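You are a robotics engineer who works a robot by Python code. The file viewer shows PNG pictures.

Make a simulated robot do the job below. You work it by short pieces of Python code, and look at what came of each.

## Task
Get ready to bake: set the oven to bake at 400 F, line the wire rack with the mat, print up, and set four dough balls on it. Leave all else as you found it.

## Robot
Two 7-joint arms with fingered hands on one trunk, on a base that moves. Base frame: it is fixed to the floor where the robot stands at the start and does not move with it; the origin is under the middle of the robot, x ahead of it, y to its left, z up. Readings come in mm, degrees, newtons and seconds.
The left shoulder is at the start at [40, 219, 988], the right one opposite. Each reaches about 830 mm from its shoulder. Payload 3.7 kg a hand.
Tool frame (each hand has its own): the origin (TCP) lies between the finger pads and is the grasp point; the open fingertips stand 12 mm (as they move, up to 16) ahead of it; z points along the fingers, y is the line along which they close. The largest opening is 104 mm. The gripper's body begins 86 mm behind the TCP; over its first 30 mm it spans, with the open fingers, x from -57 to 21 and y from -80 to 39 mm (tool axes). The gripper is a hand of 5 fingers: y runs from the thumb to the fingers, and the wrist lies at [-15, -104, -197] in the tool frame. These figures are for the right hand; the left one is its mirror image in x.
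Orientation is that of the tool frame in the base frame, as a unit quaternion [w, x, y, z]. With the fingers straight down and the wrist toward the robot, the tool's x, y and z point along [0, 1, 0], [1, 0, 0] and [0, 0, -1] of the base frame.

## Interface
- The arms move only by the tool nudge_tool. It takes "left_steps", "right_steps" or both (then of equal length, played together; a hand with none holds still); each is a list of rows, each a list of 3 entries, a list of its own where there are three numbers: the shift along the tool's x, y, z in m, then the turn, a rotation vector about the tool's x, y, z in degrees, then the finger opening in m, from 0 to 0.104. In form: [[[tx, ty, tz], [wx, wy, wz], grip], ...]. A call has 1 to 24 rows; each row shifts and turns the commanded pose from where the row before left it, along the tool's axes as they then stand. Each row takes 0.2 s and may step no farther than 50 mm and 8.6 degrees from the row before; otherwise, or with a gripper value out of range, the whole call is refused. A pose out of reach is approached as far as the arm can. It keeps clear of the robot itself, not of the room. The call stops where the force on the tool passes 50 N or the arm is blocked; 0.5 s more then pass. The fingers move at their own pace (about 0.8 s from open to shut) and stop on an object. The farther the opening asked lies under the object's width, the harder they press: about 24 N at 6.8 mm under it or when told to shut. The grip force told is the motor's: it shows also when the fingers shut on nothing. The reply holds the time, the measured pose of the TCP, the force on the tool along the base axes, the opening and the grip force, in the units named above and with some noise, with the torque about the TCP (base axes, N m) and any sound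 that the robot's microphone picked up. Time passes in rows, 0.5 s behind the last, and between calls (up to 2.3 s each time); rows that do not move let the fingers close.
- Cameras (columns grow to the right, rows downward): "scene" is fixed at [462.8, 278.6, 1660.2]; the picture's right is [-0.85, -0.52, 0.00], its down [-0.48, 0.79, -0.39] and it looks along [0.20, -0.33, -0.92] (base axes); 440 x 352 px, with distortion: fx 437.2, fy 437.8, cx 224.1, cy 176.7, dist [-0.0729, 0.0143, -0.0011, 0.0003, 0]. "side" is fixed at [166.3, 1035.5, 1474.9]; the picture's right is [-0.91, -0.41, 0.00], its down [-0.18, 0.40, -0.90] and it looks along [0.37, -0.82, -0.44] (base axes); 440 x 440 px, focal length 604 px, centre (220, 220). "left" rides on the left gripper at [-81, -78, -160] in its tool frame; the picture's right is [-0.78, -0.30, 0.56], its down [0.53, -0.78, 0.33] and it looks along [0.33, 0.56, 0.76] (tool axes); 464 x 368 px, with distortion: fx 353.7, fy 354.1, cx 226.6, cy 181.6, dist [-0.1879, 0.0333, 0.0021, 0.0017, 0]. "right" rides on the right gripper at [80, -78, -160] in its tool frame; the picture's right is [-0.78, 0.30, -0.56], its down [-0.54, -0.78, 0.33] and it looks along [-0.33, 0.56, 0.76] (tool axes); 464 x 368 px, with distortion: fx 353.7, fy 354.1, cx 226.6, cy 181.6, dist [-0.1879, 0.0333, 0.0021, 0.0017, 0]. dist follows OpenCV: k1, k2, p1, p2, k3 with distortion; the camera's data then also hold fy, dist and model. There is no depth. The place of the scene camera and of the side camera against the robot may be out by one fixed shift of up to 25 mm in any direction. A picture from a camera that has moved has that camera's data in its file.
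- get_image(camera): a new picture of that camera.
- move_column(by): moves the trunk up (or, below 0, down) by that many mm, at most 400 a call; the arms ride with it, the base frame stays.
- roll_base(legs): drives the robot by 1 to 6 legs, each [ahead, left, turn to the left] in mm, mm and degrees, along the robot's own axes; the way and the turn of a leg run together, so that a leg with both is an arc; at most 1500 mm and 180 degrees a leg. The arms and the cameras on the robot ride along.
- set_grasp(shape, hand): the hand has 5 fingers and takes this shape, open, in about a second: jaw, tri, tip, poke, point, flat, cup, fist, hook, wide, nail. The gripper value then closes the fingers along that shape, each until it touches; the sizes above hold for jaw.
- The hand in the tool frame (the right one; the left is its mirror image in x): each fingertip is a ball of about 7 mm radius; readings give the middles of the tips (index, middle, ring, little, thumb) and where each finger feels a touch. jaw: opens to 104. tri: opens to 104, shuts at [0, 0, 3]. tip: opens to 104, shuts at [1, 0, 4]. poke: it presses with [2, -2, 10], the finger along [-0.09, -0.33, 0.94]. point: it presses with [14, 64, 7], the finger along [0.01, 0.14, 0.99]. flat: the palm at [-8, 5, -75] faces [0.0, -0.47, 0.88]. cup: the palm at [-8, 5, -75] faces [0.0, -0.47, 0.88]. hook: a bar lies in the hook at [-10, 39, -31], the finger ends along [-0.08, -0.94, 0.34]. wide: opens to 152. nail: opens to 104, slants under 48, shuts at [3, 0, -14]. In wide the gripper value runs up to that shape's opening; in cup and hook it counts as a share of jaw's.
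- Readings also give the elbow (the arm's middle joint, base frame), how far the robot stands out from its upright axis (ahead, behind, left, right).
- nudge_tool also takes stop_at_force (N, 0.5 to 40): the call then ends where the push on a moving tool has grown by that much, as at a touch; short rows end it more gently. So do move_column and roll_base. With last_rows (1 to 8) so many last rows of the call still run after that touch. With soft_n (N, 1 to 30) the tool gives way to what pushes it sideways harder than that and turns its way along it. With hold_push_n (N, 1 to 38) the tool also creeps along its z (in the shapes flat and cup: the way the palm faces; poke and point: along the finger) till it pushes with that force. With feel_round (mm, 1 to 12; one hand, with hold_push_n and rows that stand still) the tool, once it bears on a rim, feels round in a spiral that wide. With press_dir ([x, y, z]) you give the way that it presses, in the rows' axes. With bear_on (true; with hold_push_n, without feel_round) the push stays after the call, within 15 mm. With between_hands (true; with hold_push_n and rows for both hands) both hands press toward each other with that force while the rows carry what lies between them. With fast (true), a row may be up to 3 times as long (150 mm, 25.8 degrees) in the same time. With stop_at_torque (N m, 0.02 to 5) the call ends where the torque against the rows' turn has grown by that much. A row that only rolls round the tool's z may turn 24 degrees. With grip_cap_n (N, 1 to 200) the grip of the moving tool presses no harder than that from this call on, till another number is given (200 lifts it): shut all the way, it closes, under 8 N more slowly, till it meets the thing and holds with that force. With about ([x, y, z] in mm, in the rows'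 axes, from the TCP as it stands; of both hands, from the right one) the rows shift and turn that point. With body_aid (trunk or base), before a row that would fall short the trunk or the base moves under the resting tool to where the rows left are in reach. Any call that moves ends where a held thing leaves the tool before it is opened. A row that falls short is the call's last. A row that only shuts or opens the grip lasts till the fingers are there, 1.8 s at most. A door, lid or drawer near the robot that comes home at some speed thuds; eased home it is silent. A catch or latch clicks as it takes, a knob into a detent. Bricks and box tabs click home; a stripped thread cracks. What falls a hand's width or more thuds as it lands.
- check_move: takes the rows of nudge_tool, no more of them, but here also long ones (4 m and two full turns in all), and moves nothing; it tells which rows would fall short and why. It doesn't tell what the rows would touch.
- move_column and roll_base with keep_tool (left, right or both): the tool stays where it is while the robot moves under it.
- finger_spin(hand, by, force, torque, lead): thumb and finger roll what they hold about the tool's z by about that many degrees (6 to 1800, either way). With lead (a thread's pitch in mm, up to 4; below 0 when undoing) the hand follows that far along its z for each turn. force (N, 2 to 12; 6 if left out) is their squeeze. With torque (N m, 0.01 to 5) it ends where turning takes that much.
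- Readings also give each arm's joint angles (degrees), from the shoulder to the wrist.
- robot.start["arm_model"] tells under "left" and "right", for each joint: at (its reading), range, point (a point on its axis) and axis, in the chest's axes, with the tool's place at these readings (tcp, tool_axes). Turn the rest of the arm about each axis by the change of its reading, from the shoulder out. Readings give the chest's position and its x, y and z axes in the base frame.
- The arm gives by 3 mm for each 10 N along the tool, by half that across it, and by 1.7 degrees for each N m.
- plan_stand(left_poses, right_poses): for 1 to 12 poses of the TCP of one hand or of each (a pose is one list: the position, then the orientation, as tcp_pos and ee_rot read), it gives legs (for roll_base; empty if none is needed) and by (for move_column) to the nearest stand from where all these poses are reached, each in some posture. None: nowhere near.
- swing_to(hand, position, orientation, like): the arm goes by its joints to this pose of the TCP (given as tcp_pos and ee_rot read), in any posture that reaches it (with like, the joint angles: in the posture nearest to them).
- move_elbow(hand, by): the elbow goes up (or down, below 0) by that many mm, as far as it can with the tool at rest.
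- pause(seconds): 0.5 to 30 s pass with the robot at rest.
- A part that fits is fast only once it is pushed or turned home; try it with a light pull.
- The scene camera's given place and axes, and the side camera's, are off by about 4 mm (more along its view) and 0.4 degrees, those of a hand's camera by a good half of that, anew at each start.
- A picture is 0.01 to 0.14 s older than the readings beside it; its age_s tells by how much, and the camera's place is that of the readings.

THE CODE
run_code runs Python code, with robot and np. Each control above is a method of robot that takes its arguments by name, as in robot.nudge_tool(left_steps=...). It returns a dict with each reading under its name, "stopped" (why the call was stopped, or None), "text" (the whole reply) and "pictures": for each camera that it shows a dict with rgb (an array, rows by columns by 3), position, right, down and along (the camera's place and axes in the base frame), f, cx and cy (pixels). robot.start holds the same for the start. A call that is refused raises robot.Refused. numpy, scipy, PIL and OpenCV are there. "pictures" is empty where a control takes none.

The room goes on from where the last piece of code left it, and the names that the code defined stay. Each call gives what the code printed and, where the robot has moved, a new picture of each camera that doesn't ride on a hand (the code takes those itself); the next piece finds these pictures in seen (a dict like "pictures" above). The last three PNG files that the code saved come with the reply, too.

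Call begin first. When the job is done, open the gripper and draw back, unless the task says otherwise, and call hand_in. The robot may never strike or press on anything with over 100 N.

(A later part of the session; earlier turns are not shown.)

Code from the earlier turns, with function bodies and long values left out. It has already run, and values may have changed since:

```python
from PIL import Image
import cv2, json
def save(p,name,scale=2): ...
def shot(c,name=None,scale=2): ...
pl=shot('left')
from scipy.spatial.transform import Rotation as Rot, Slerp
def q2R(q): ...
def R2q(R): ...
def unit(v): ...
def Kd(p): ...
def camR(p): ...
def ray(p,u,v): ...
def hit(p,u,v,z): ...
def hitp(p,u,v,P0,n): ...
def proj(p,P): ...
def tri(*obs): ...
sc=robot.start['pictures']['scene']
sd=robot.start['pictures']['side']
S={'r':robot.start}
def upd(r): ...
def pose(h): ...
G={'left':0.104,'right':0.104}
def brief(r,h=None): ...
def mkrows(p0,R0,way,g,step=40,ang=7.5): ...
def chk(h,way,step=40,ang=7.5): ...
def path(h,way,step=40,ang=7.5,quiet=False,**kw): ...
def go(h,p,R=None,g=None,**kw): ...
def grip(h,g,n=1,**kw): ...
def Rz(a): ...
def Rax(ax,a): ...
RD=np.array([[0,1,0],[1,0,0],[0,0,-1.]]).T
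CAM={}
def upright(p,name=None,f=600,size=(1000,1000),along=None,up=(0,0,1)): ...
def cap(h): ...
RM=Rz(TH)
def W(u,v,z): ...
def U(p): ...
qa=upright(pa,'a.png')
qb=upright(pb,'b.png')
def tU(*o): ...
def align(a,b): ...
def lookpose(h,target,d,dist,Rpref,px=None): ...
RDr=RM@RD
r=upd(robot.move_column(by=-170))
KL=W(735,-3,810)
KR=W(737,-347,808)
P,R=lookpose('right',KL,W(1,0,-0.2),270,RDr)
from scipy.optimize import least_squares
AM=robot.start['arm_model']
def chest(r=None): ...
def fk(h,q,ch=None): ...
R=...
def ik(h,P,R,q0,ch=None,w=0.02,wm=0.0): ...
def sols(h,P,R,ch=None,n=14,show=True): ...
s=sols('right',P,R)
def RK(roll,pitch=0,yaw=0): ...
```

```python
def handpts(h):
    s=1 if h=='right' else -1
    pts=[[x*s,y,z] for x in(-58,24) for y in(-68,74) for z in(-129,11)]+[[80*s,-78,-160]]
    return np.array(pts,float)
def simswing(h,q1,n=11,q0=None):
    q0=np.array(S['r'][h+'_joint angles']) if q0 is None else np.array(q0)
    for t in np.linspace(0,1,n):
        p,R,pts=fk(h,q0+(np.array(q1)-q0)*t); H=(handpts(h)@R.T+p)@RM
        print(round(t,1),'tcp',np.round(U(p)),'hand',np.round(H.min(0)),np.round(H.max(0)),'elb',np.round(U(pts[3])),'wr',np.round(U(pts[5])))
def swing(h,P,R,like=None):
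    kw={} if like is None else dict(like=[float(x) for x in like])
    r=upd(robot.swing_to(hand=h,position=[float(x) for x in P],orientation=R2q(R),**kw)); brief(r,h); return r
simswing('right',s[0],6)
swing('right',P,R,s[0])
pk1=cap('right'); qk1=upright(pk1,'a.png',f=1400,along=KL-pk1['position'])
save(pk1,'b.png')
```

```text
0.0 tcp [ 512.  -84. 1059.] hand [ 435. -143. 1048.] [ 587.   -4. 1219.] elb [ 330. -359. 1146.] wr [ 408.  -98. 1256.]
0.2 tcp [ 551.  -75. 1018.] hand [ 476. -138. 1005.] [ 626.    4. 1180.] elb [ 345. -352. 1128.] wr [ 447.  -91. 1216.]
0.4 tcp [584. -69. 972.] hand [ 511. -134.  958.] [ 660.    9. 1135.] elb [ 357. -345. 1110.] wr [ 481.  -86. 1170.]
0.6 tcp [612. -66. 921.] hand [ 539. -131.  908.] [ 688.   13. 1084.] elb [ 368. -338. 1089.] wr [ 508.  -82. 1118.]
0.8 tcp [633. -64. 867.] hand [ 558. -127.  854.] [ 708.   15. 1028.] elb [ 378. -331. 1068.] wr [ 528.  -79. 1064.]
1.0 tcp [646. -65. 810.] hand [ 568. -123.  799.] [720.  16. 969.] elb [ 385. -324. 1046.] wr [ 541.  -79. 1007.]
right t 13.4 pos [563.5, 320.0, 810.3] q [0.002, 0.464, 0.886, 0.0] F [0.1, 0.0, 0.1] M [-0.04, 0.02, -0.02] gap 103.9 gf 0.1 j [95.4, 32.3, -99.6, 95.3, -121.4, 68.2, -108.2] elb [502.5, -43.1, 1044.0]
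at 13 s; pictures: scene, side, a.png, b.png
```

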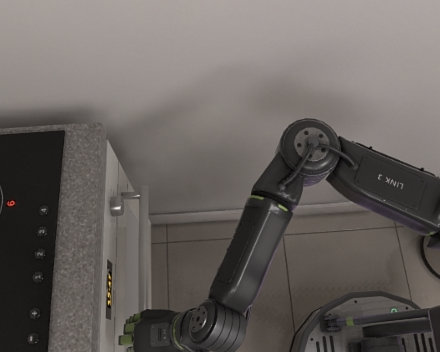

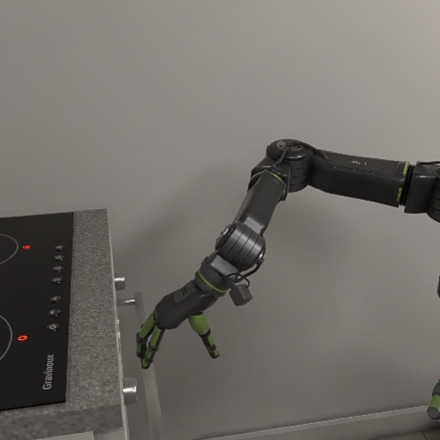

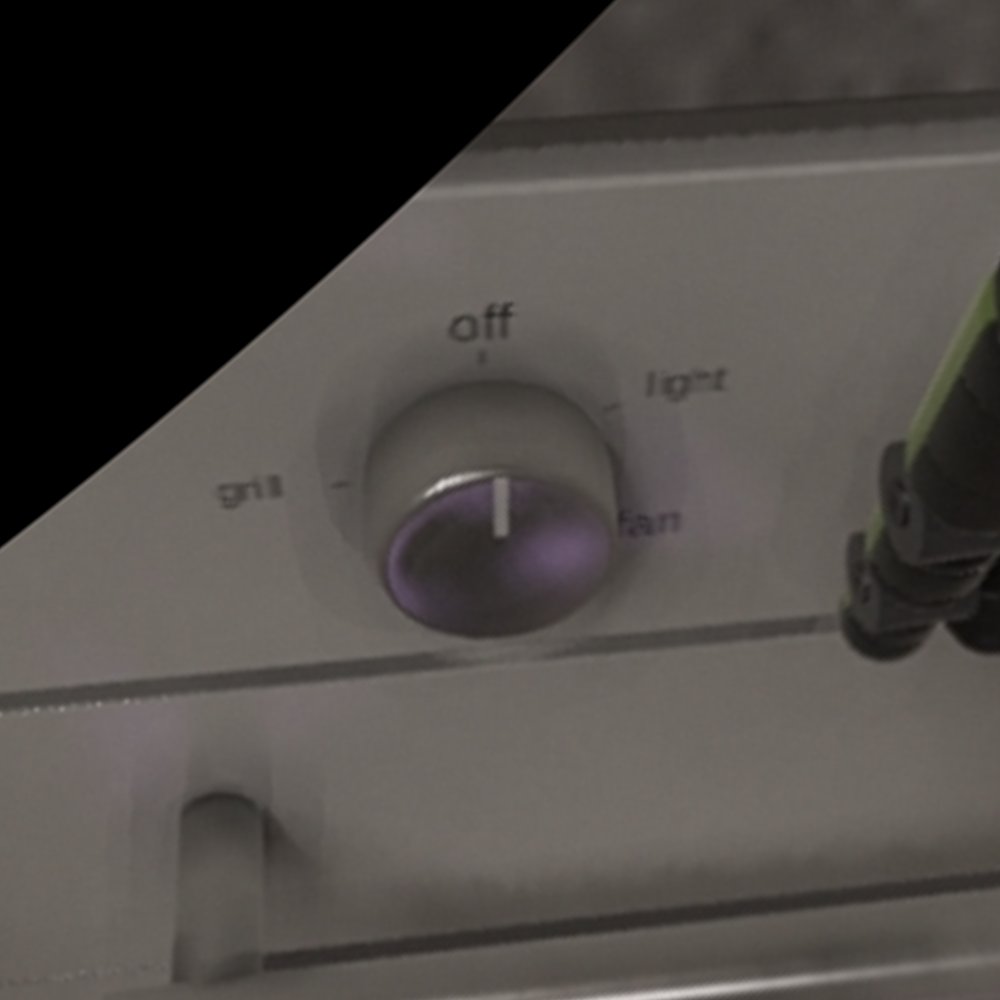

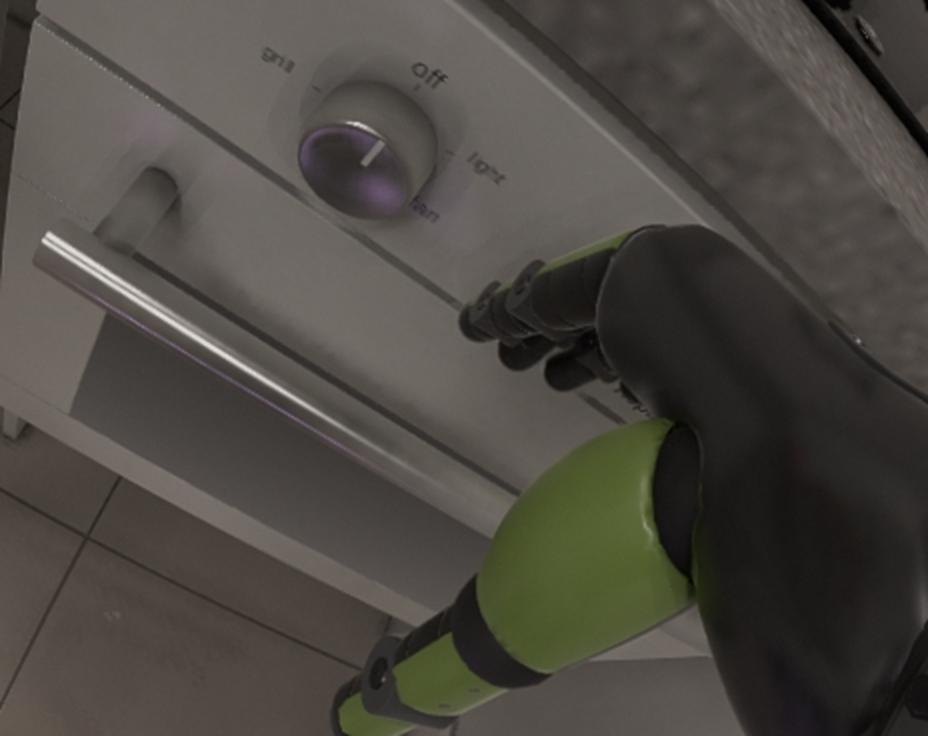

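```python
go('right',pose('right')[0]+W(-50,0,0))
Pv,Rv=lookpose('right',KL,W(1,0,0.0),270,RDr)
print(U(Pv),RM.T@Rv); 
H=(handpts('right')@Rv.T+Pv)@RM; print(H.min(0),H.max(0))
sv=sols('right',Pv,Rv)
print(chk('right',[(Pv,Rv)]))
simswing('right',sv[0],6)
```

```text
right t 14.3 pos [524.4, 290.4, 810.0] q [0.002, 0.465, 0.885, 0.001] F [-0.1, 0.3, -0.1] M [0.02, 0.0, 0.0] gap 103.9 gf 0.1 j [96.0, 36.5, -99.9, 107.8, -124.2, 72.8, -100.8] elb [505.9, -66.5, 1047.0]
  STOP: None {"right joints allow a turn about the tool's z of": [300.0, -40.0]}
[647.341 -65.006 792.924] [[-0.108  0.542  0.833]
 [ 0.992  0.108  0.058]
 [-0.058  0.833 -0.55 ]]
[ 463.093 -137.429  728.819] [702.902  -3.358 928.901]
[ 20.  27. -41. 110. -43. -41.  67.] marg 34 elb [ 223. -303.  753.] wr [ 428. -103.  815.]
[ 44.  40. -74. 110. -43. -59.  92.] marg 34 elb [ 291. -361.  840.] wr [ 428. -103.  815.]
right hand would fall short: row 1 (row 1: joint 3, 5 at its end (1 is at the shoulder); short by 26.0 mm and 27.0 degrees; another posture of the arm reaches the last pose; with body_aid the robot looks for a place from which the rows are in reach)
right fingertips at the last pose, as now bent (base frame): [[585.0, 351.0, 839.0], [597.0, 340.0, 840.0], [606.0, 325.0, 843.0], [603.0, 303.0, 853.0], [544.0, 299.0, 742.0]]
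0.0 tcp [595. -66. 810.] hand [ 518. -125.  798.] [670.  16. 969.] elb [ 374. -346. 1044.] wr [ 490.  -79. 1006.]
0.2 tcp [526.  92. 814.] hand [439. -52. 732.] [632. 122. 996.] elb [ 378. -336.  976.] wr [481. -62. 970.]
0.4 tcp [512. 161. 897.] hand [439. -20. 778.] [570. 196. 969.] elb [ 363. -327.  909.] wr [471. -56. 935.]
0.6 tcp [567. 130. 949.] hand [421. -31. 827.] [ 612.  205. 1027.] elb [ 332. -319.  847.] wr [461. -60. 899.]
0.8 tcp [633.  40. 909.] hand [481. -61. 793.] [651. 116. 997.] elb [ 284. -311.  793.] wr [448. -76. 860.]
1.0 tcp [647. -65. 793.] hand [ 463. -137.  729.] [703.  -3. 929.] elb [ 223. -303.  753.] wr [ 428. -103.  815.]
at 14 s; pictures: scene, side
```

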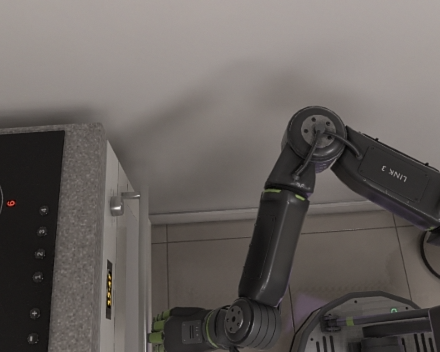

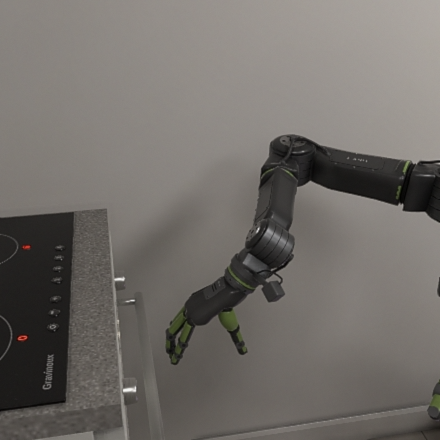

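```python
Pb=Pv+W(-50,0,20)
qb_,e=ik('right',Pb,Rv,[35,35,-60,110,-43,-50,80]); print(qb_,e)
simswing('right',qb_,6)
swing('right',Pb,Rv,qb_)
go('right',Pv,Rv)
pk2=cap('right'); qk2=upright(pk2,'a.png',f=1800,along=KL-pk2['position'])
save(pk2,'b.png')
```

```text
[ 29.61   39.578 -59.347 121.633 -42.802 -58.735  78.029] 0.0021763037562087736
0.0 tcp [595. -66. 810.] hand [ 518. -125.  798.] [670.  16. 969.] elb [ 374. -346. 1044.] wr [ 490.  -79. 1006.]
0.2 tcp [519.  82. 810.] hand [431. -64. 727.] [624. 112. 990.] elb [ 371. -349.  985.] wr [473. -74. 963.]
0.4 tcp [498. 142. 890.] hand [421. -41. 770.] [552. 179. 961.] elb [ 355. -351.  929.] wr [453. -75. 925.]
0.6 tcp [541. 109. 939.] hand [392. -50. 822.] [ 586.  184. 1016.] elb [ 328. -354.  878.] wr [430. -80. 892.]
0.8 tcp [591.  27. 905.] hand [435. -74. 795.] [611. 103. 994.] elb [ 290. -358.  835.] wr [405. -89. 862.]
1.0 tcp [597. -65. 813.] hand [ 413. -137.  749.] [653.  -3. 949.] elb [ 243. -361.  802.] wr [ 378. -103.  835.]
right t 18.6 pos [524.2, 291.0, 813.9] q [0.218, 0.349, 0.809, 0.42] F [-0.3, -0.3, -0.2] M [0.01, 0.0, -0.03] gap 103.9 gf 0.0 j [36.1, 42.1, -66.7, 122.1, -41.8, -62.6, 82.4] elb [427.2, -151.0, 820.5]
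right t 19.3 pos [567.0, 322.9, 792.2] q [0.219, 0.348, 0.809, 0.42] F [0.3, -0.3, -0.5] M [0.02, 0.0, -0.01] gap 103.9 gf 0.1 j [38.8, 38.1, -66.2, 109.4, -43.1, -55.3, 87.1] elb [431.4, -130.4, 820.4]
  STOP: None {"right joints allow a turn about the tool's z of": [120.0, -110.0]}
at 19 s; pictures: scene, side, a.png, b.png
```

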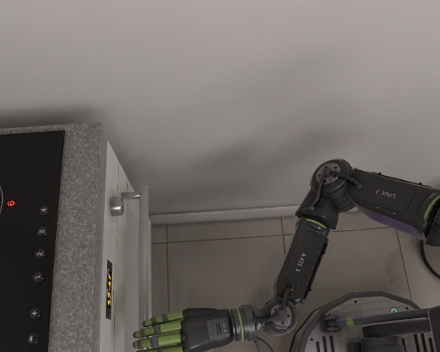

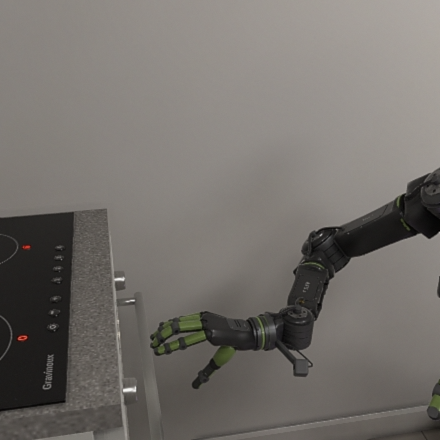

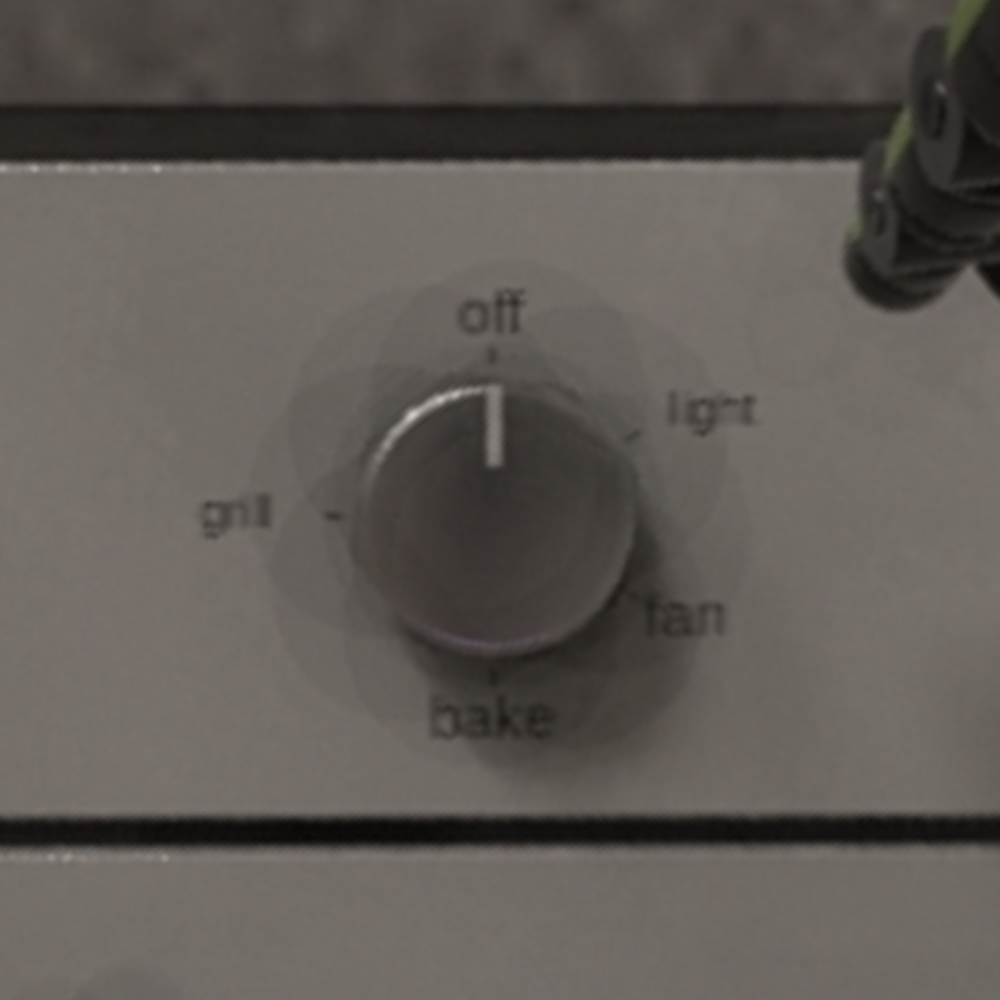

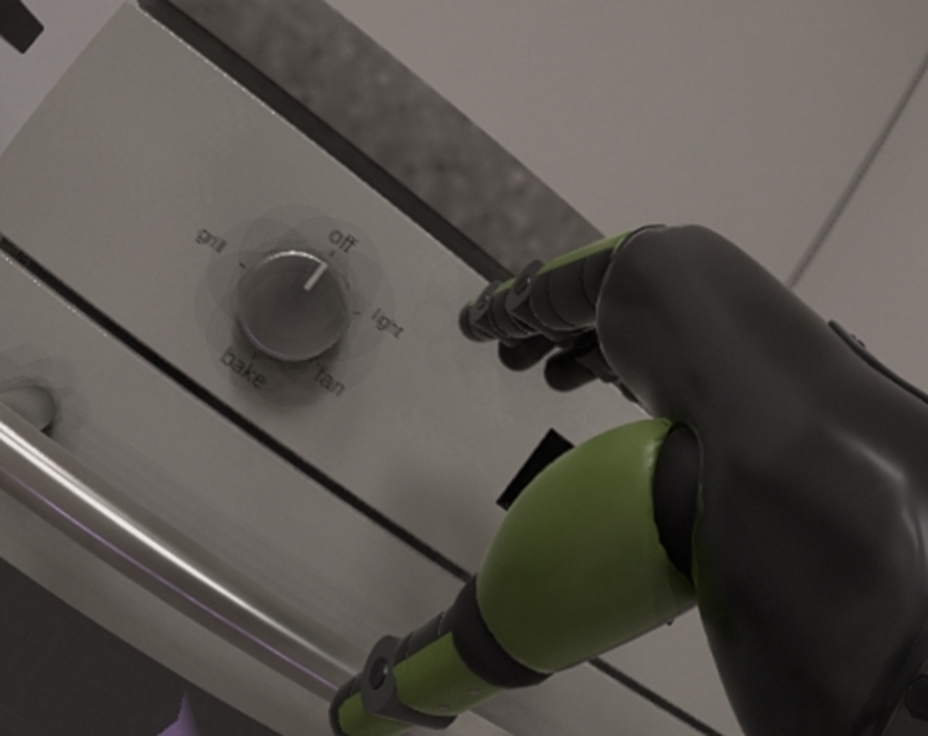

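```python
a=tU((qk1,501,477),(qk2,494,385)); b=tU((qk1,502,536),(qk2,495,466))
c=tU((qk1,482,357),(qk2,492,355)); d=tU((qk1,340,485),(qk2,334,516)); tU((qk1,612,408),(qk2,632,436))
nU=W(1,0,0)
for uv in [(494,385),(494,657),(358,520),(634,520)]: print(U(hitp(qk2,*uv,W(a[0],0,0),nU)))
for uv in [(492,355),(493,678),(334,516),(632,436),(500,104),(500,160),(500,830)]: print(U(hitp(qk2,*uv,W(c[0],0,0),nU)))
Pv2,Rv2=lookpose('right',KR,W(1,-0.05,0.0),270,Rv@np.eye(3))
H=(handpts('right')@Rv2.T+Pv2)@RM; print(H.min(0),H.max(0))
sv=sols('right',Pv2,Rv2)
r=robot.check_move(right_steps=mkrows(*pose('right'),[(Pv2,Rv2)],0.104)); print(r)
```

```text
[722.69   -1.919 826.425] [0.2, 0.2]
[721.785  -2.019 814.79 ] [0.3, 0.3]
[744.57   -1.5   832.541] [0.3, 0.3]
[744.538  23.031 807.523] [0.2, 0.2]
[744.598 -23.235 819.926] [0.3, 0.3]
[722.69   -2.139 826.453]
[722.69   -2.14  787.472]
[722.69   17.351 807.102]
[722.69  -22.204 807.102]
[744.57   -1.756 832.573]
[744.57   -1.912 782.357]
[744.57   22.808 807.537]
[744.57  -23.525 819.976]
[744.57   -3.    871.628]
[744.57   -3.    862.912]
[744.57   -3.    758.742]
[ 465.414 -469.987  726.819] [ 699.402 -333.779  926.901]
[ 14.  71. -34.  90. -89. -23. 157.] marg 15 elb [ 151. -467.  911.] wr [ 425. -431.  813.]
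[ 2. 53. -3. 90. 33.  5. 17.] marg 54 elb [ 132. -425.  829.] wr [ 425. -431.  813.]
[   2.   53.   -3.   90. -150.   -5. -160.] marg 12 elb [ 132. -424.  828.] wr [ 425. -431.  813.]
[ 30.  -0.  56.  90.  60. -64. -77.] marg 23 elb [ 276. -187.  750.] wr [ 425. -431.  813.]
[  62.   -8.   96.   90.   32.  -90. -102.] marg 15 elb [ 387. -145.  868.] wr [ 425. -431.  813.]
{'stopped': None, 'text': 'every row is in reach\nright fingertips at the last pose, as now bent (base frame): [[783.0, 71.0, 835.0], [794.0, 58.0, 837.0], [802.0, 43.0, 840.0], [798.0, 21.0, 849.0], [739.0, 22.0, 738.0]]', 'every row is in reach': '', 'right fingertips at the last pose, as now bent (base frame)': [[783.0, 71.0, 835.0], [794.0, 58.0, 837.0], [802.0, 43.0, 840.0], [798.0, 21.0, 849.0], [739.0, 22.0, 738.0]], 'pictures': {}}
at 19 s; pictures: scene, side
```

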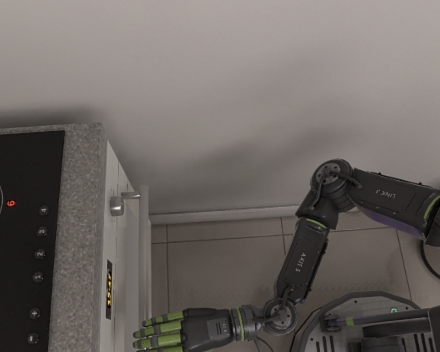

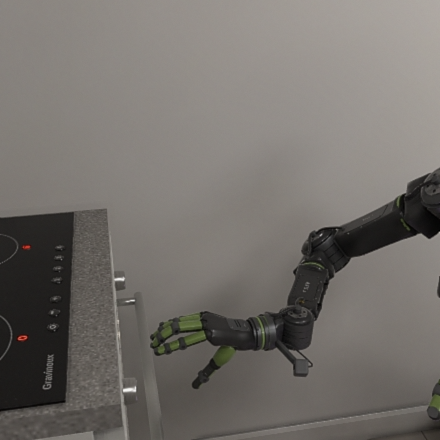

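```python
KL=W(722.5,-2.2,807.2)
def elb(h): return U(S['r'][h+'_elbow'])
r=upd(robot.move_elbow(hand='right',by=-60)); brief(r,'right'); print(elb('right'))
Pa=pose('right')[0]
for t in (0.3,0.55,0.8,1.0):
    go('right',Pa+(Pv2-Pa)*t+W(-15,0,0)*(t<1),Rv2,quiet=True); print(t,elb('right'),S['r']['right_joint angles'])
    if elb('right')[1]<-440: break
pk3=cap('right'); qk3=upright(pk3,'a.png',f=1800,along=KR-pk3['position'])
save(pk3,'b.png')
```

```text
right t 20.4 pos [566.0, 324.2, 792.7] q [0.218, 0.347, 0.81, 0.42] F [0.6, 0.2, 0.4] M [0.01, 0.01, -0.02] gap 103.9 gf 0.1 j [23.1, 28.9, -44.6, 109.7, -42.8, -43.6, 70.1] elb [374.5, -121.2, 761.9]
[ 235.607 -315.324  761.9  ]
0.3 [ 183.285 -377.28   785.6  ] [14.2, 42.0, -34.9, 114.0, -43.4, -38.0, 78.9]
0.55 [ 153.494 -417.451  820.2  ] [8.1, 52.1, -25.0, 110.8, -44.1, -27.7, 90.0]
0.8 [ 123.221 -422.483  820.   ] [-1.8, 52.0, -7.2, 103.3, -54.1, -11.7, 101.5]
1.0 [ 136.063 -404.864  805.1  ] [1.9, 47.4, 3.3, 90.7, -56.5, 5.8, 100.6]
at 25 s; pictures: scene, side, a.png, b.png
```

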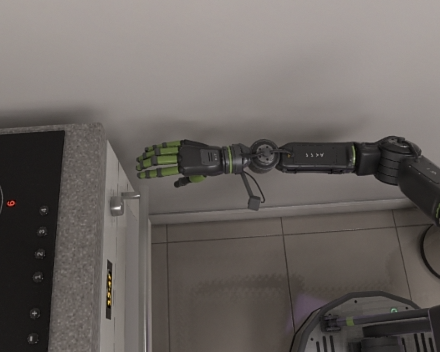

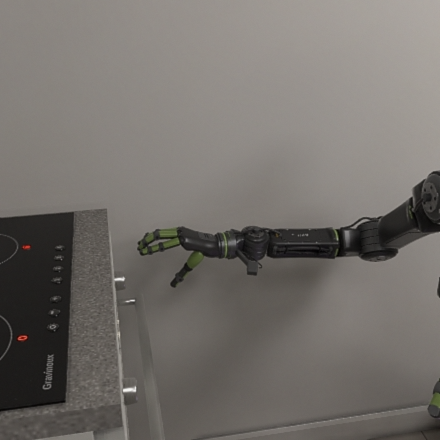

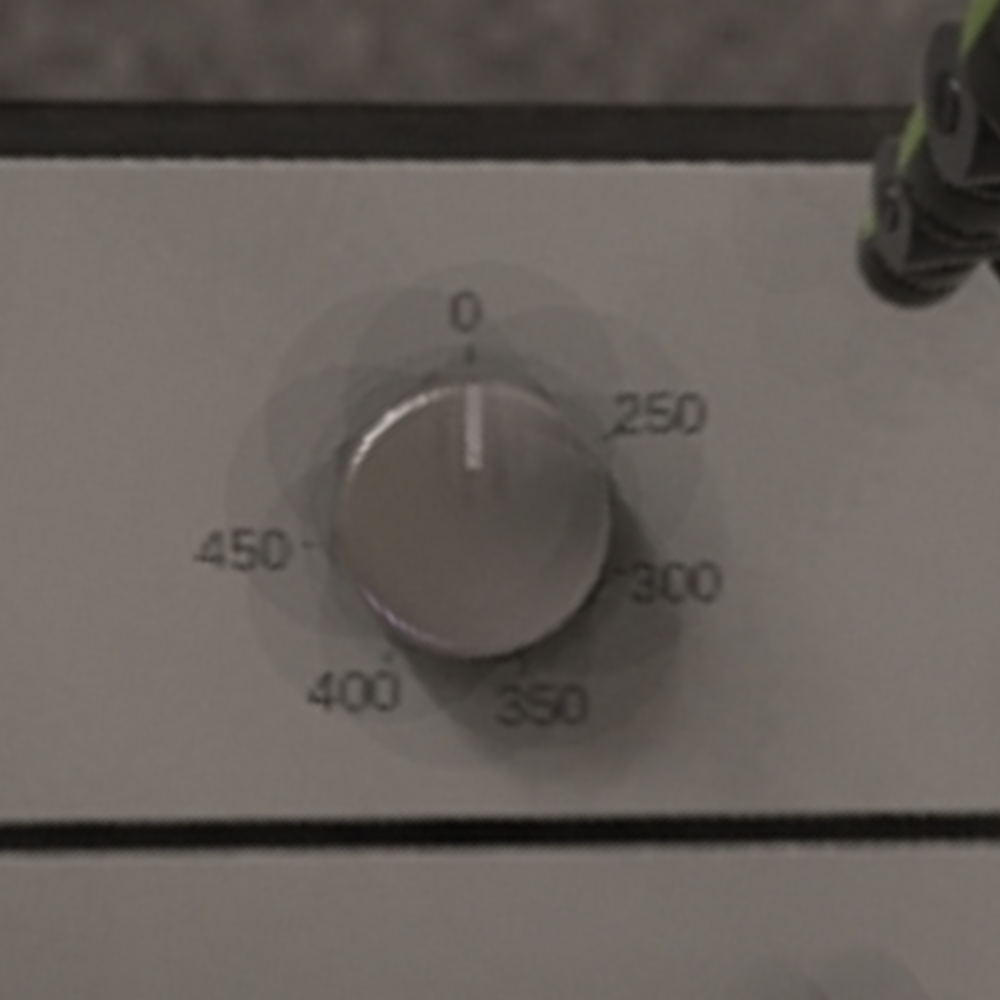

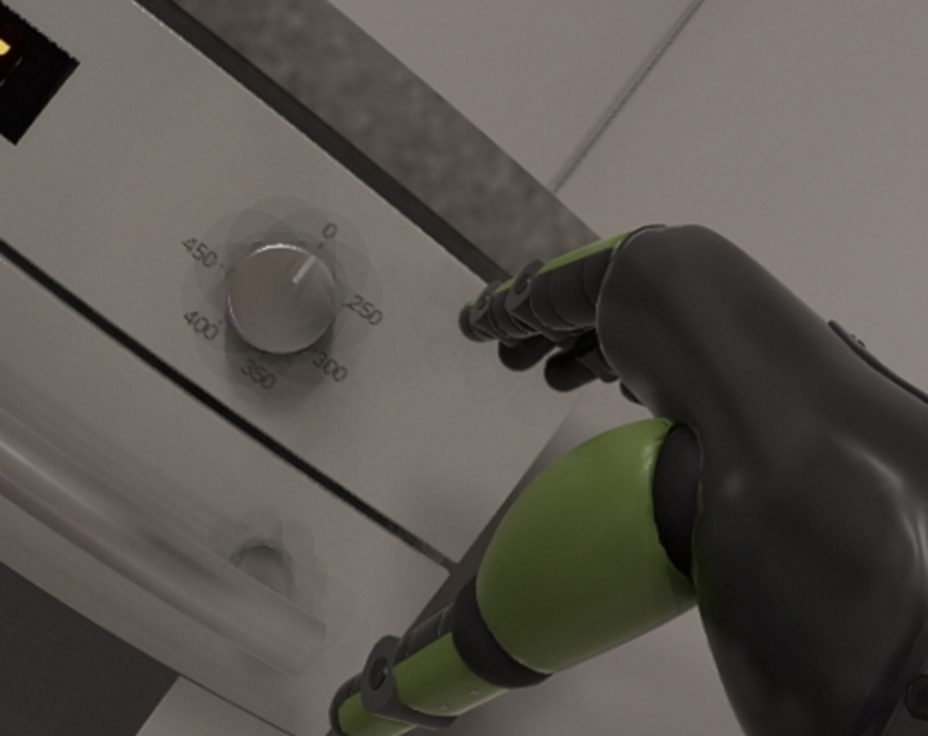

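```python
for uv in [(474,384),(474,658),(339,521),(611,521)]: print(U(hitp(qk3,*uv,W(722.5,0,0),nU)))
tk=[U(hitp(qk3,*uv,W(744.6,0,0),nU)) for uv in [(470,354),(608,434),(620,571),(523,668),(388,656),(309,545)]]
tk=np.array(tk); 
f=lambda x: np.hypot(tk[:,1]-x[0],tk[:,2]-x[1])-x[2]
x=least_squares(f,[-345,807,25]).x; print(x,np.degrees(np.arctan2(-(tk[:,1]-x[0]),tk[:,2]-x[1]))%360)
go('right',pose('right')[0]+W(-30,30,10))
r=upd(robot.set_grasp(shape='tip',hand='right')); print(r['right_fingertips'])
r=grip('right',0.06); print(r['right_fingertips'])
for roll in (0,-30,-60,30):
    print(roll,chk('right',[(W(660,-343,807),RK(roll)),(W(726,-343,807),RK(roll))]).split('\n')[0]); sols('right',W(726,-343,807),RK(roll),n=1)
```

```text
[ 722.5   -342.637  824.532]
[ 722.5   -342.636  785.541]
[ 722.5   -323.484  805.051]
[ 722.5   -362.206  805.027]
[-342.527  805.561   25.004] [  0.409  59.61  110.119 160.429 209.967 259.64 ]
right t 26.3 pos [719.8, 51.0, 801.5] q [0.229, 0.369, 0.8, 0.414] F [0.5, 0.3, -0.3] M [0.0, -0.02, 0.02] gap 103.9 gf 0.0 j [-7.1, 53.2, 2.2, 102.2, -53.7, -4.9, 102.9] elb [329.2, -287.6, 829.4]
  STOP: None {"right joints allow a turn about the tool's z of": [320.0, -250.0]}
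[[0.1, 57.4, 2.7], [-8.9, -4.5, -43.1], [-25.3, -7.0, -52.1], [-36.8, -8.9, -55.2], [-0.3, -58.6, 2.3]]
right t 28.5 pos [720.3, 50.9, 801.4] q [0.229, 0.368, 0.801, 0.414] F [-0.2, -0.5, -0.2] M [0.02, 0.02, 0.0] gap 58.4 gf 0.0 j [-7.1, 53.2, 2.2, 102.1, -53.7, -4.7, 102.9] elb [329.2, -287.6, 829.4]
  STOP: None {'left_mean force': [0.12, -0.01, 0.0], 'right_mean force': [-0.36, -0.22, -0.09], "right joints allow a turn about the tool's z of": [320.0, -250.0]}
[[0.9, 37.2, 3.9], [-9.1, -4.3, -47.2], [-25.2, -7.3, -54.9], [-36.5, -6.9, -60.6], [-0.9, -37.6, 2.9]]
0 every row is in reach
[ 49.  46. -80.  56. -94. -71. 170.] marg 2 elb [ 286. -388.  865.] wr [ 529. -358.  703.]
-30 every row is in reach
[ 27.  25.   5.  53. -24.  53.  17.] marg 48 elb [ 257. -308.  771.] wr [ 529. -408.  724.]
-60 every row is in reach
[ 29.  35.  -6.  56. -32.  52.   7.] marg 54 elb [ 250. -354.  798.] wr [ 529. -441.  768.]
30 every row is in reach
at 28 s; pictures: scene, side
```

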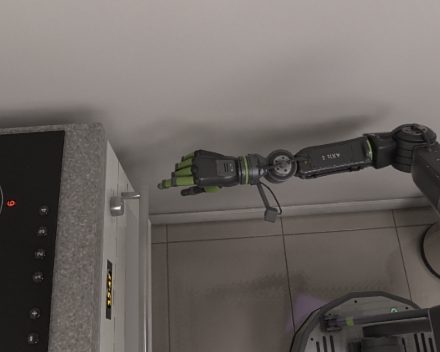

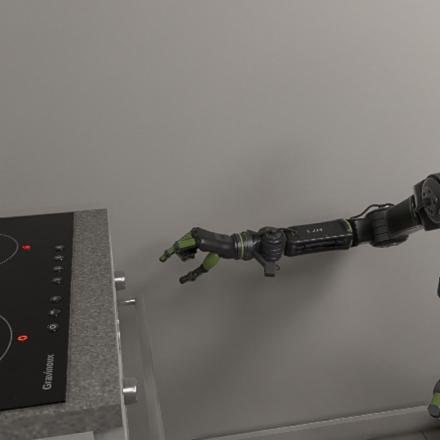

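```python
KR=W(722.5,-342.6,805.5)
path('right',[(W(640,-360,807),RK(-10,15)),(W(690,-342.6,805.5),RK(-10))])
print(elb('right'))
go('right',W(728,-342.6,805.5),RK(-10),stop_at_force=4)
print(U(pose('right')[0]),elb('right'))
p=cap('right'); save(p,'b.png')
```

```text
right t 30.2 pos [761.1, 118.6, 806.1] q [0.377, 0.269, 0.653, 0.599] F [1.6, 0.4, -0.9] M [0.0, 0.01, 0.0] gap 58.8 gf 0.1 j [23.3, 5.8, 34.1, 65.5, -48.9, 54.1, 41.8] elb [328.5, -30.9, 732.9]
  STOP: None {"right joints allow a turn about the tool's z of": [50.0, -190.0]}
[ 250.245 -215.045  732.9  ]
right t 32.1 pos [791.6, 141.4, 805.3] q [0.379, 0.266, 0.655, 0.597] F [0.1, 0.5, -0.1] M [0.03, -0.02, 0.02] gap 58.8 gf 0.0 j [30.8, 7.9, 33.2, 53.6, -48.5, 56.4, 36.5] elb [363.1, -23.0, 757.5]
  STOP: None {"right joints allow a turn about the tool's z of": [60.0, -190.0]}
[ 727.764 -342.03   805.3  ] [ 283.049 -228.591  757.5  ]
at 32 s; pictures: scene, side, b.png
```

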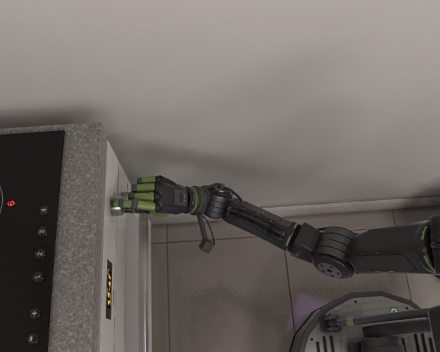

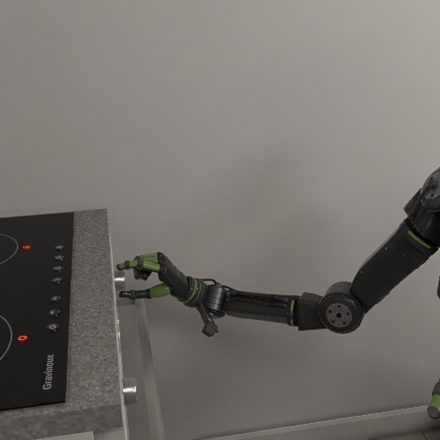

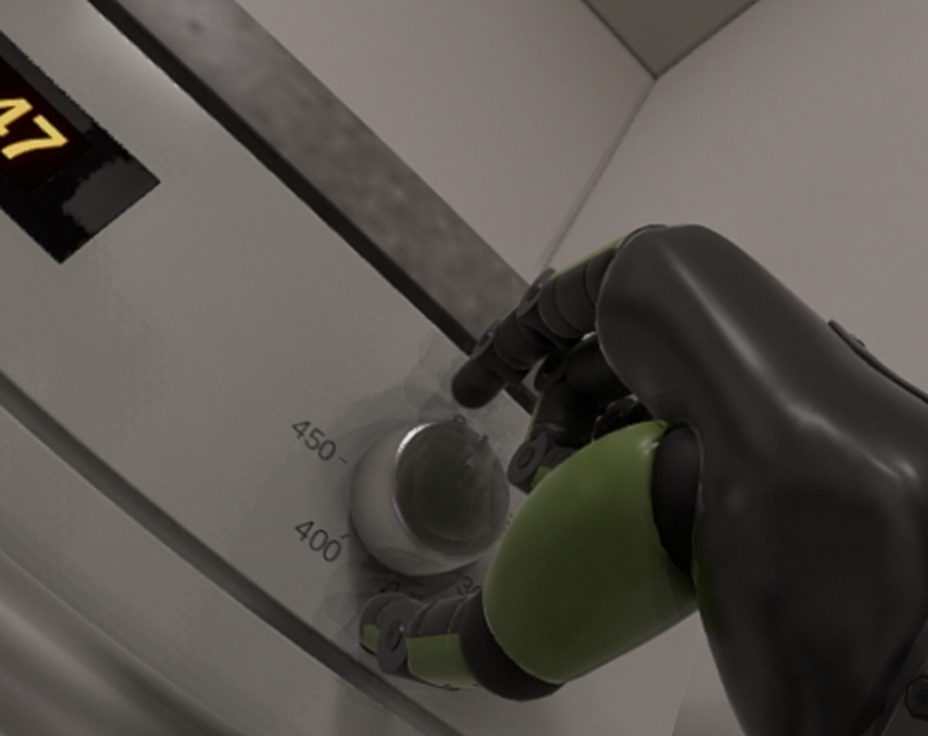

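```python
r=upd(robot.finger_spin(hand='right',by=90,force=8,torque=0.4)); print(r['text'])
G['right']=r['right_finger_gap']/1000
def panelview(p,K,name,u=None,half=50,s=8):
    # ortho view on the plane u (knob face by default)
    k=U(K); u=k[0] if u is None else u
    g=np.arange(-half,half,1/s); vv,zz=np.meshgrid(k[1]-g,k[2]-g)
    Pts=np.stack([np.full_like(vv,u),vv,zz],-1).reshape(-1,3)@RM.T
    uv=proj(p,Pts).reshape(len(g),len(g),2).astype(np.float32)
    im=cv2.remap(p['rgb'],uv[...,0],uv[...,1],cv2.INTER_CUBIC)
    im=np.clip(im.astype(float)*1.6,0,255).astype(np.uint8)
    Image.fromarray(im).save(name); return im
p=cap('right'); save(p,'b.png'); panelview(p,KR,'a.png')
```

```text
time: 41.8
left_tcp_pos: [131.6, 578.6, 1087.0]
left_ee_rot: [0.045, 0.168, 0.951, 0.255]
left_force: [0.4, 0.8, -0.1]
left_mean force: [0.12, -0.13, 0.06]
left_moment: [0.0, 0.01, -0.01]
left_finger_gap: 103.9
left_grasp_force: 0.0
left_shape: jaw
left_fingertips: [[-6.5, 57.8, 3.0], [11.6, 58.6, 3.6], [28.2, 60.3, 0.1], [42.8, 56.7, -19.1], [0.1, -59.5, 2.3]]
left_joint angles: [133.2, 72.0, -84.1, 138.6, 63.1, -115.3, 79.3]
left_elbow: [-165.7, 568.7, 1100.5]
right_tcp_pos: [791.5, 143.1, 803.7]
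right_ee_rot: [0.379, 0.266, 0.656, 0.597]
right_force: [0.0, -0.3, 0.7]
right_mean force: [0.1, -0.15, 0.07]
right_moment: [0.01, -0.01, -0.03]
right_finger_gap: 40.8
right_grasp_force: 0.1
right_shape: tip
right_fingertips: [[5.5, 29.1, 4.1], [-9.4, -2.7, -50.3], [-25.4, -6.8, -58.6], [-36.1, -7.6, -63.7], [-6.3, -26.9, 3.0]]
right_joint angles: [30.8, 7.9, 33.2, 53.5, -48.5, 56.4, 36.5]
right_elbow: [362.8, -20.2, 755.7]
trunk travel left (down, up): [-255.0, 217.0]
robot x, y, heading: [32.7, 76.0, 35.0]
stands out: [675.0, 417.0, 578.0, 476.0]
chest position: [30.0, 78.9, 1017.1]
chest axes: [[0.8189, 0.5739, -0.0008], [-0.5739, 0.8189, -0.0005], [0.0003, 0.0008, 1.0]]
heard: click, click
fingers rolled: 90.0
strokes: 3
at 42 s; pictures: scene, side, b.png, a.png
```

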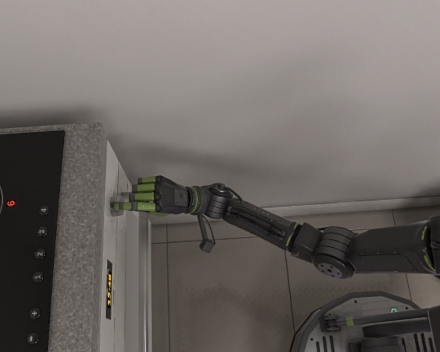

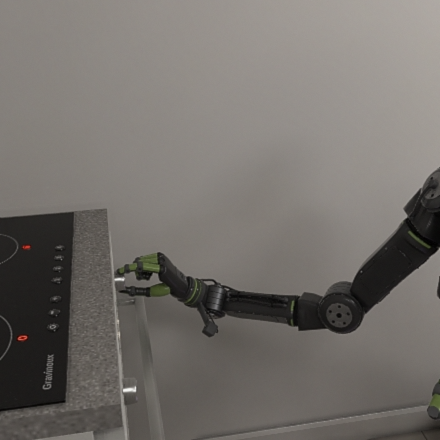

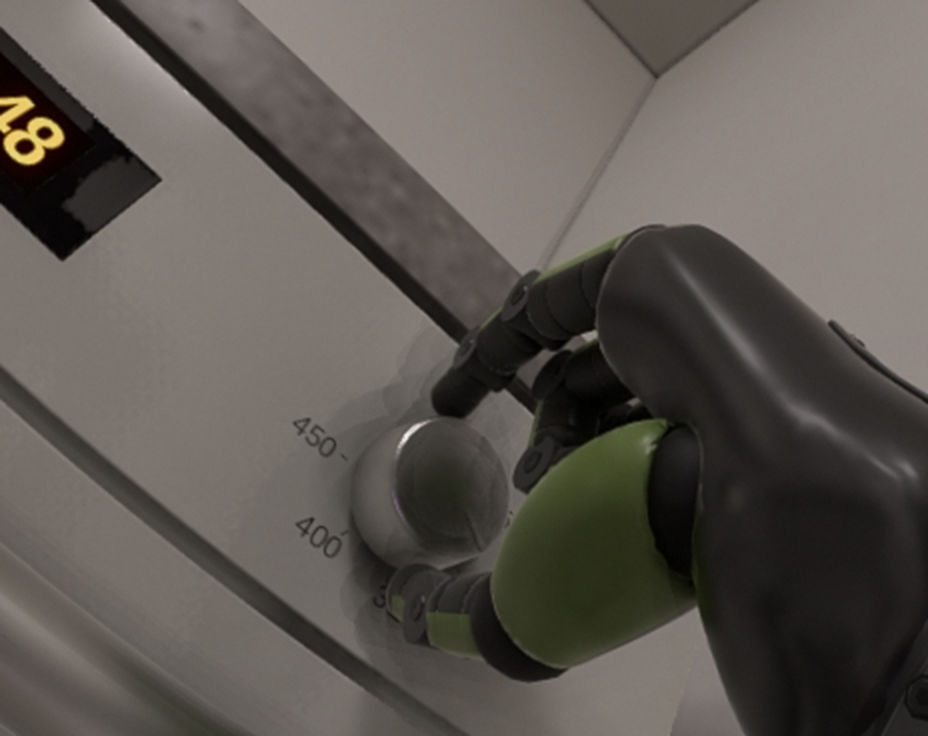

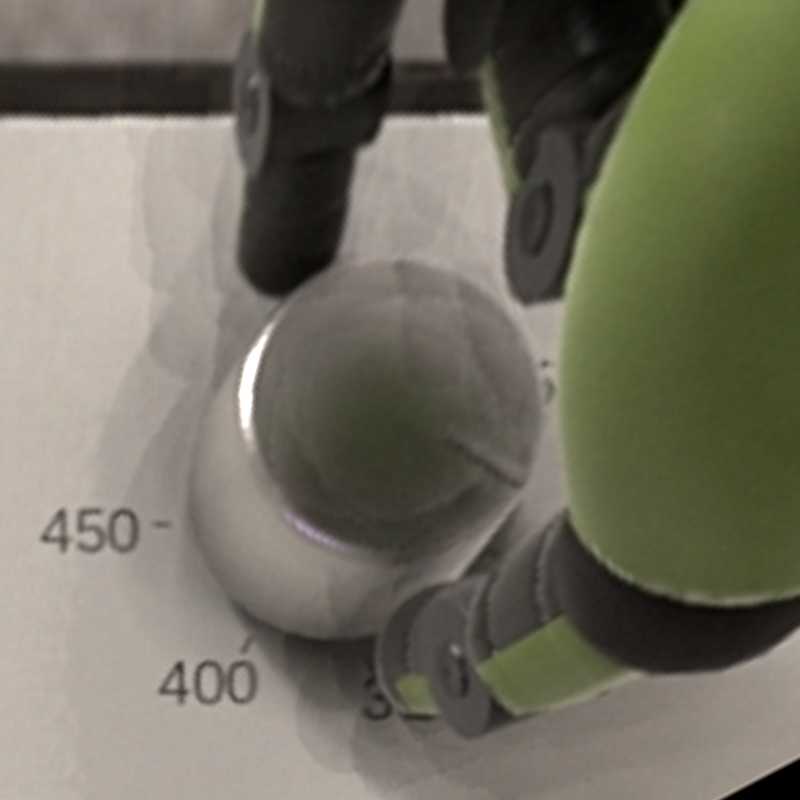

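```python
r=upd(robot.finger_spin(hand='right',by=60,force=8,torque=0.4)); brief(r,'right')
G['right']=r['right_finger_gap']/1000
p=cap('right'); panelview(p,KR,'a.png')
```

```text
right t 49.3 pos [791.9, 141.5, 806.0] q [0.379, 0.266, 0.656, 0.597] F [-0.7, 0.3, 0.2] M [0.01, 0.0, -0.01] gap 40.3 gf 0.0 j [30.7, 8.0, 33.2, 53.7, -48.5, 56.3, 36.7] elb [362.8, -20.2, 755.7]
  STOP: None {'left_mean force': [-0.11, 0.14, -0.07], 'right_mean force': [0.07, 0.31, 0.03], 'heard': 'click', 'fingers rolled': 59.0, 'strokes': 2}
at 49 s; pictures: scene, side, a.png
```

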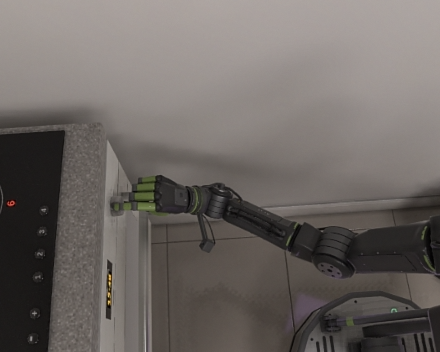

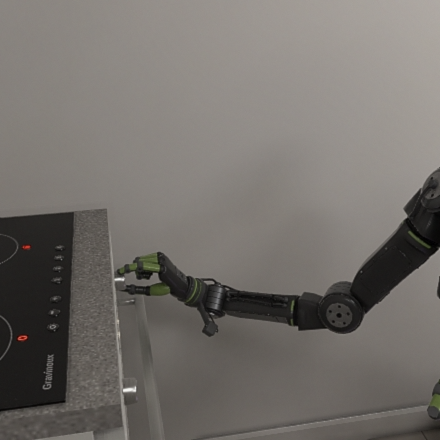

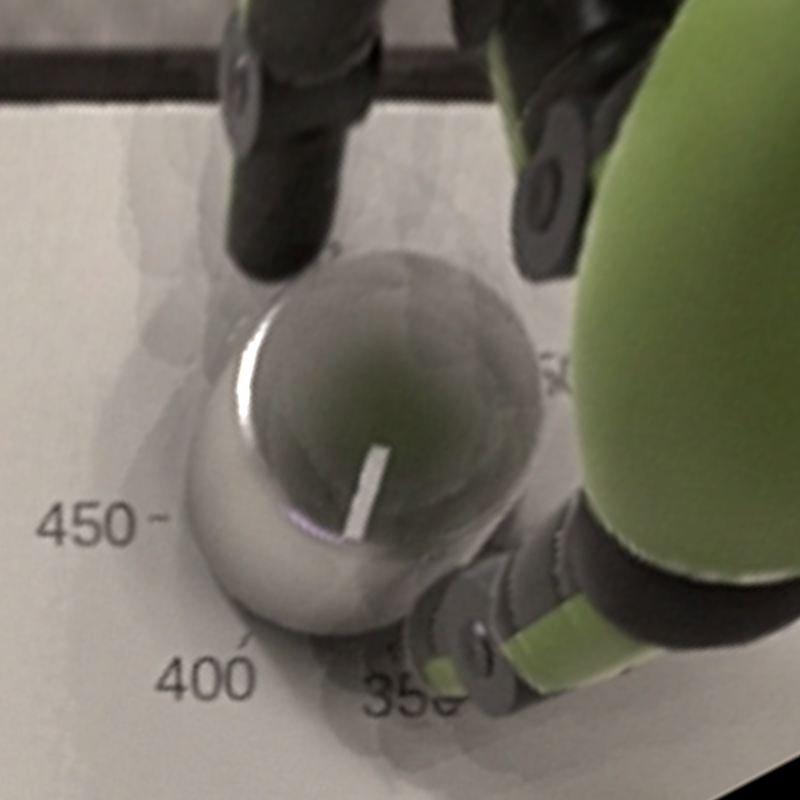

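```python
r=upd(robot.finger_spin(hand='right',by=9,force=8,torque=0.4)); brief(r,'right')
G['right']=r['right_finger_gap']/1000
p=cap('right'); panelview(p,KR,'a.png')
```

```text
right t 54.6 pos [791.9, 141.5, 806.1] q [0.379, 0.266, 0.656, 0.597] F [0.8, 0.1, 0.1] M [-0.01, -0.01, 0.01] gap 37.2 gf 0.1 j [30.7, 8.0, 33.2, 53.7, -48.5, 56.3, 36.7] elb [362.8, -20.2, 755.7]
  STOP: None {'left_mean force': [0.08, 0.04, 0.03], 'right_mean force': [0.14, -0.04, -0.05], 'heard': 'click', 'fingers rolled': 11.0, 'strokes': 1}
at 55 s; pictures: scene, side, a.png
```

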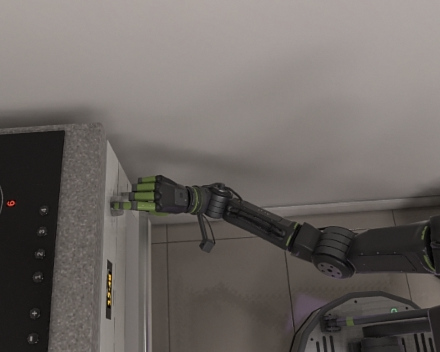

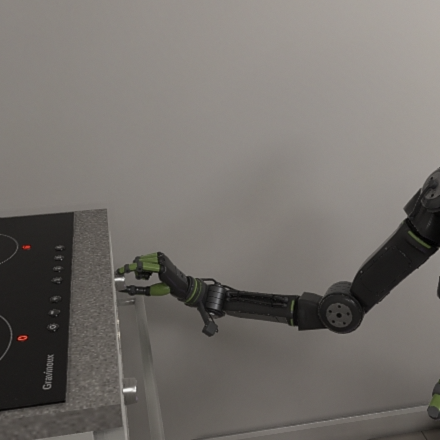

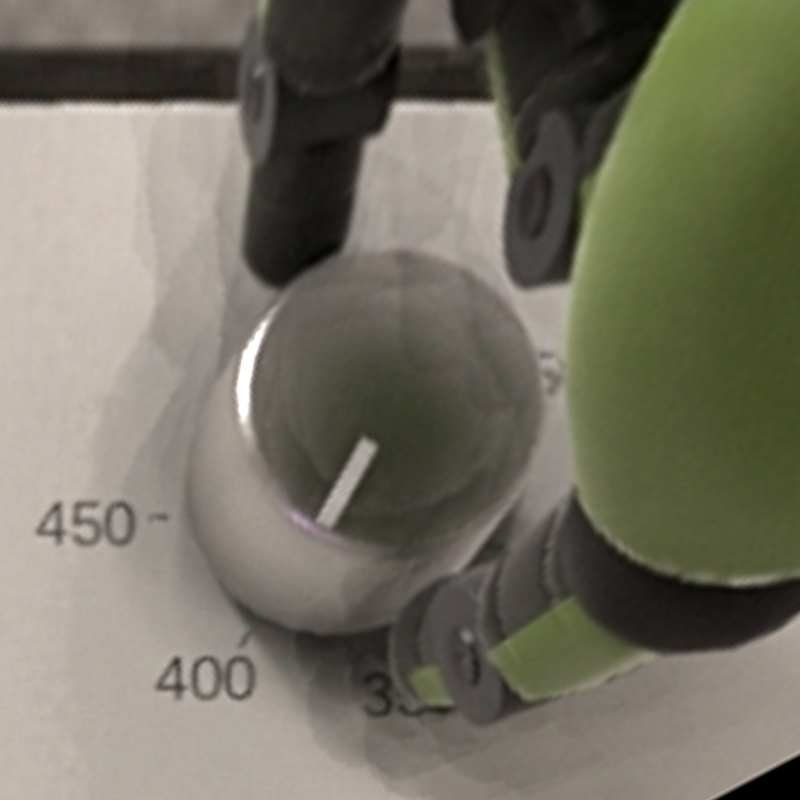

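```python
grip('right',0.062)
go('right',W(660,-342.6,806),RK(-10))
path('right',[(Pv2+W(-10,0,0),Rv2)]); print(elb('right'))
p=cap('right'); upright(p,'a.png',f=1800,along=KR-p['position'])
for roll in (-10,-30,-60):
    print(roll,robot.check_move(right_steps=mkrows(*pose('right'),[(W(620,-100,810),RK(roll,15)),(W(690,-2.2,807),RK(roll)),(W(728,-2.2,807),RK(roll))],0.06,50,8.5))['text'].split('\n')[0])
```

```text
right t 55.4 pos [792.0, 141.4, 806.1] q [0.379, 0.267, 0.655, 0.596] F [0.6, 1.0, 0.3] M [0.01, 0.0, 0.04] gap 62.1 gf 0.0 j [30.7, 8.0, 33.2, 53.7, -48.5, 56.3, 36.7] elb [362.8, -20.2, 755.7]
  STOP: None {'left_mean force': [-0.03, -0.27, 0.19], 'right_mean force': [0.1, 0.27, 0.17], "right joints allow a turn about the tool's z of": [60.0, -190.0]}
right t 56.4 pos [736.9, 102.1, 806.9] q [0.378, 0.269, 0.655, 0.597] F [0.6, -0.6, -0.9] M [0.0, 0.03, -0.05] gap 62.4 gf 0.0 j [17.2, 5.5, 33.3, 73.6, -47.3, 51.8, 44.3] elb [304.2, -47.1, 720.1]
  STOP: None {"right joints allow a turn about the tool's z of": [50.0, -190.0]}
right t 58.4 pos [753.3, 35.6, 789.8] q [0.229, 0.37, 0.798, 0.416] F [0.3, 0.8, 0.9] M [-0.02, 0.01, 0.01] gap 62.4 gf 0.1 j [-1.3, 46.6, 5.8, 92.6, -53.0, 5.9, 96.7] elb [332.8, -257.5, 800.6]
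  STOP: None {"right joints allow a turn about the tool's z of": [190.0, -250.0]}
[ 122.812 -402.466  800.6  ]
-10 every row is in reach
-30 every row is in reach
-60 every row is in reach
at 58 s; pictures: scene, side, a.png
```

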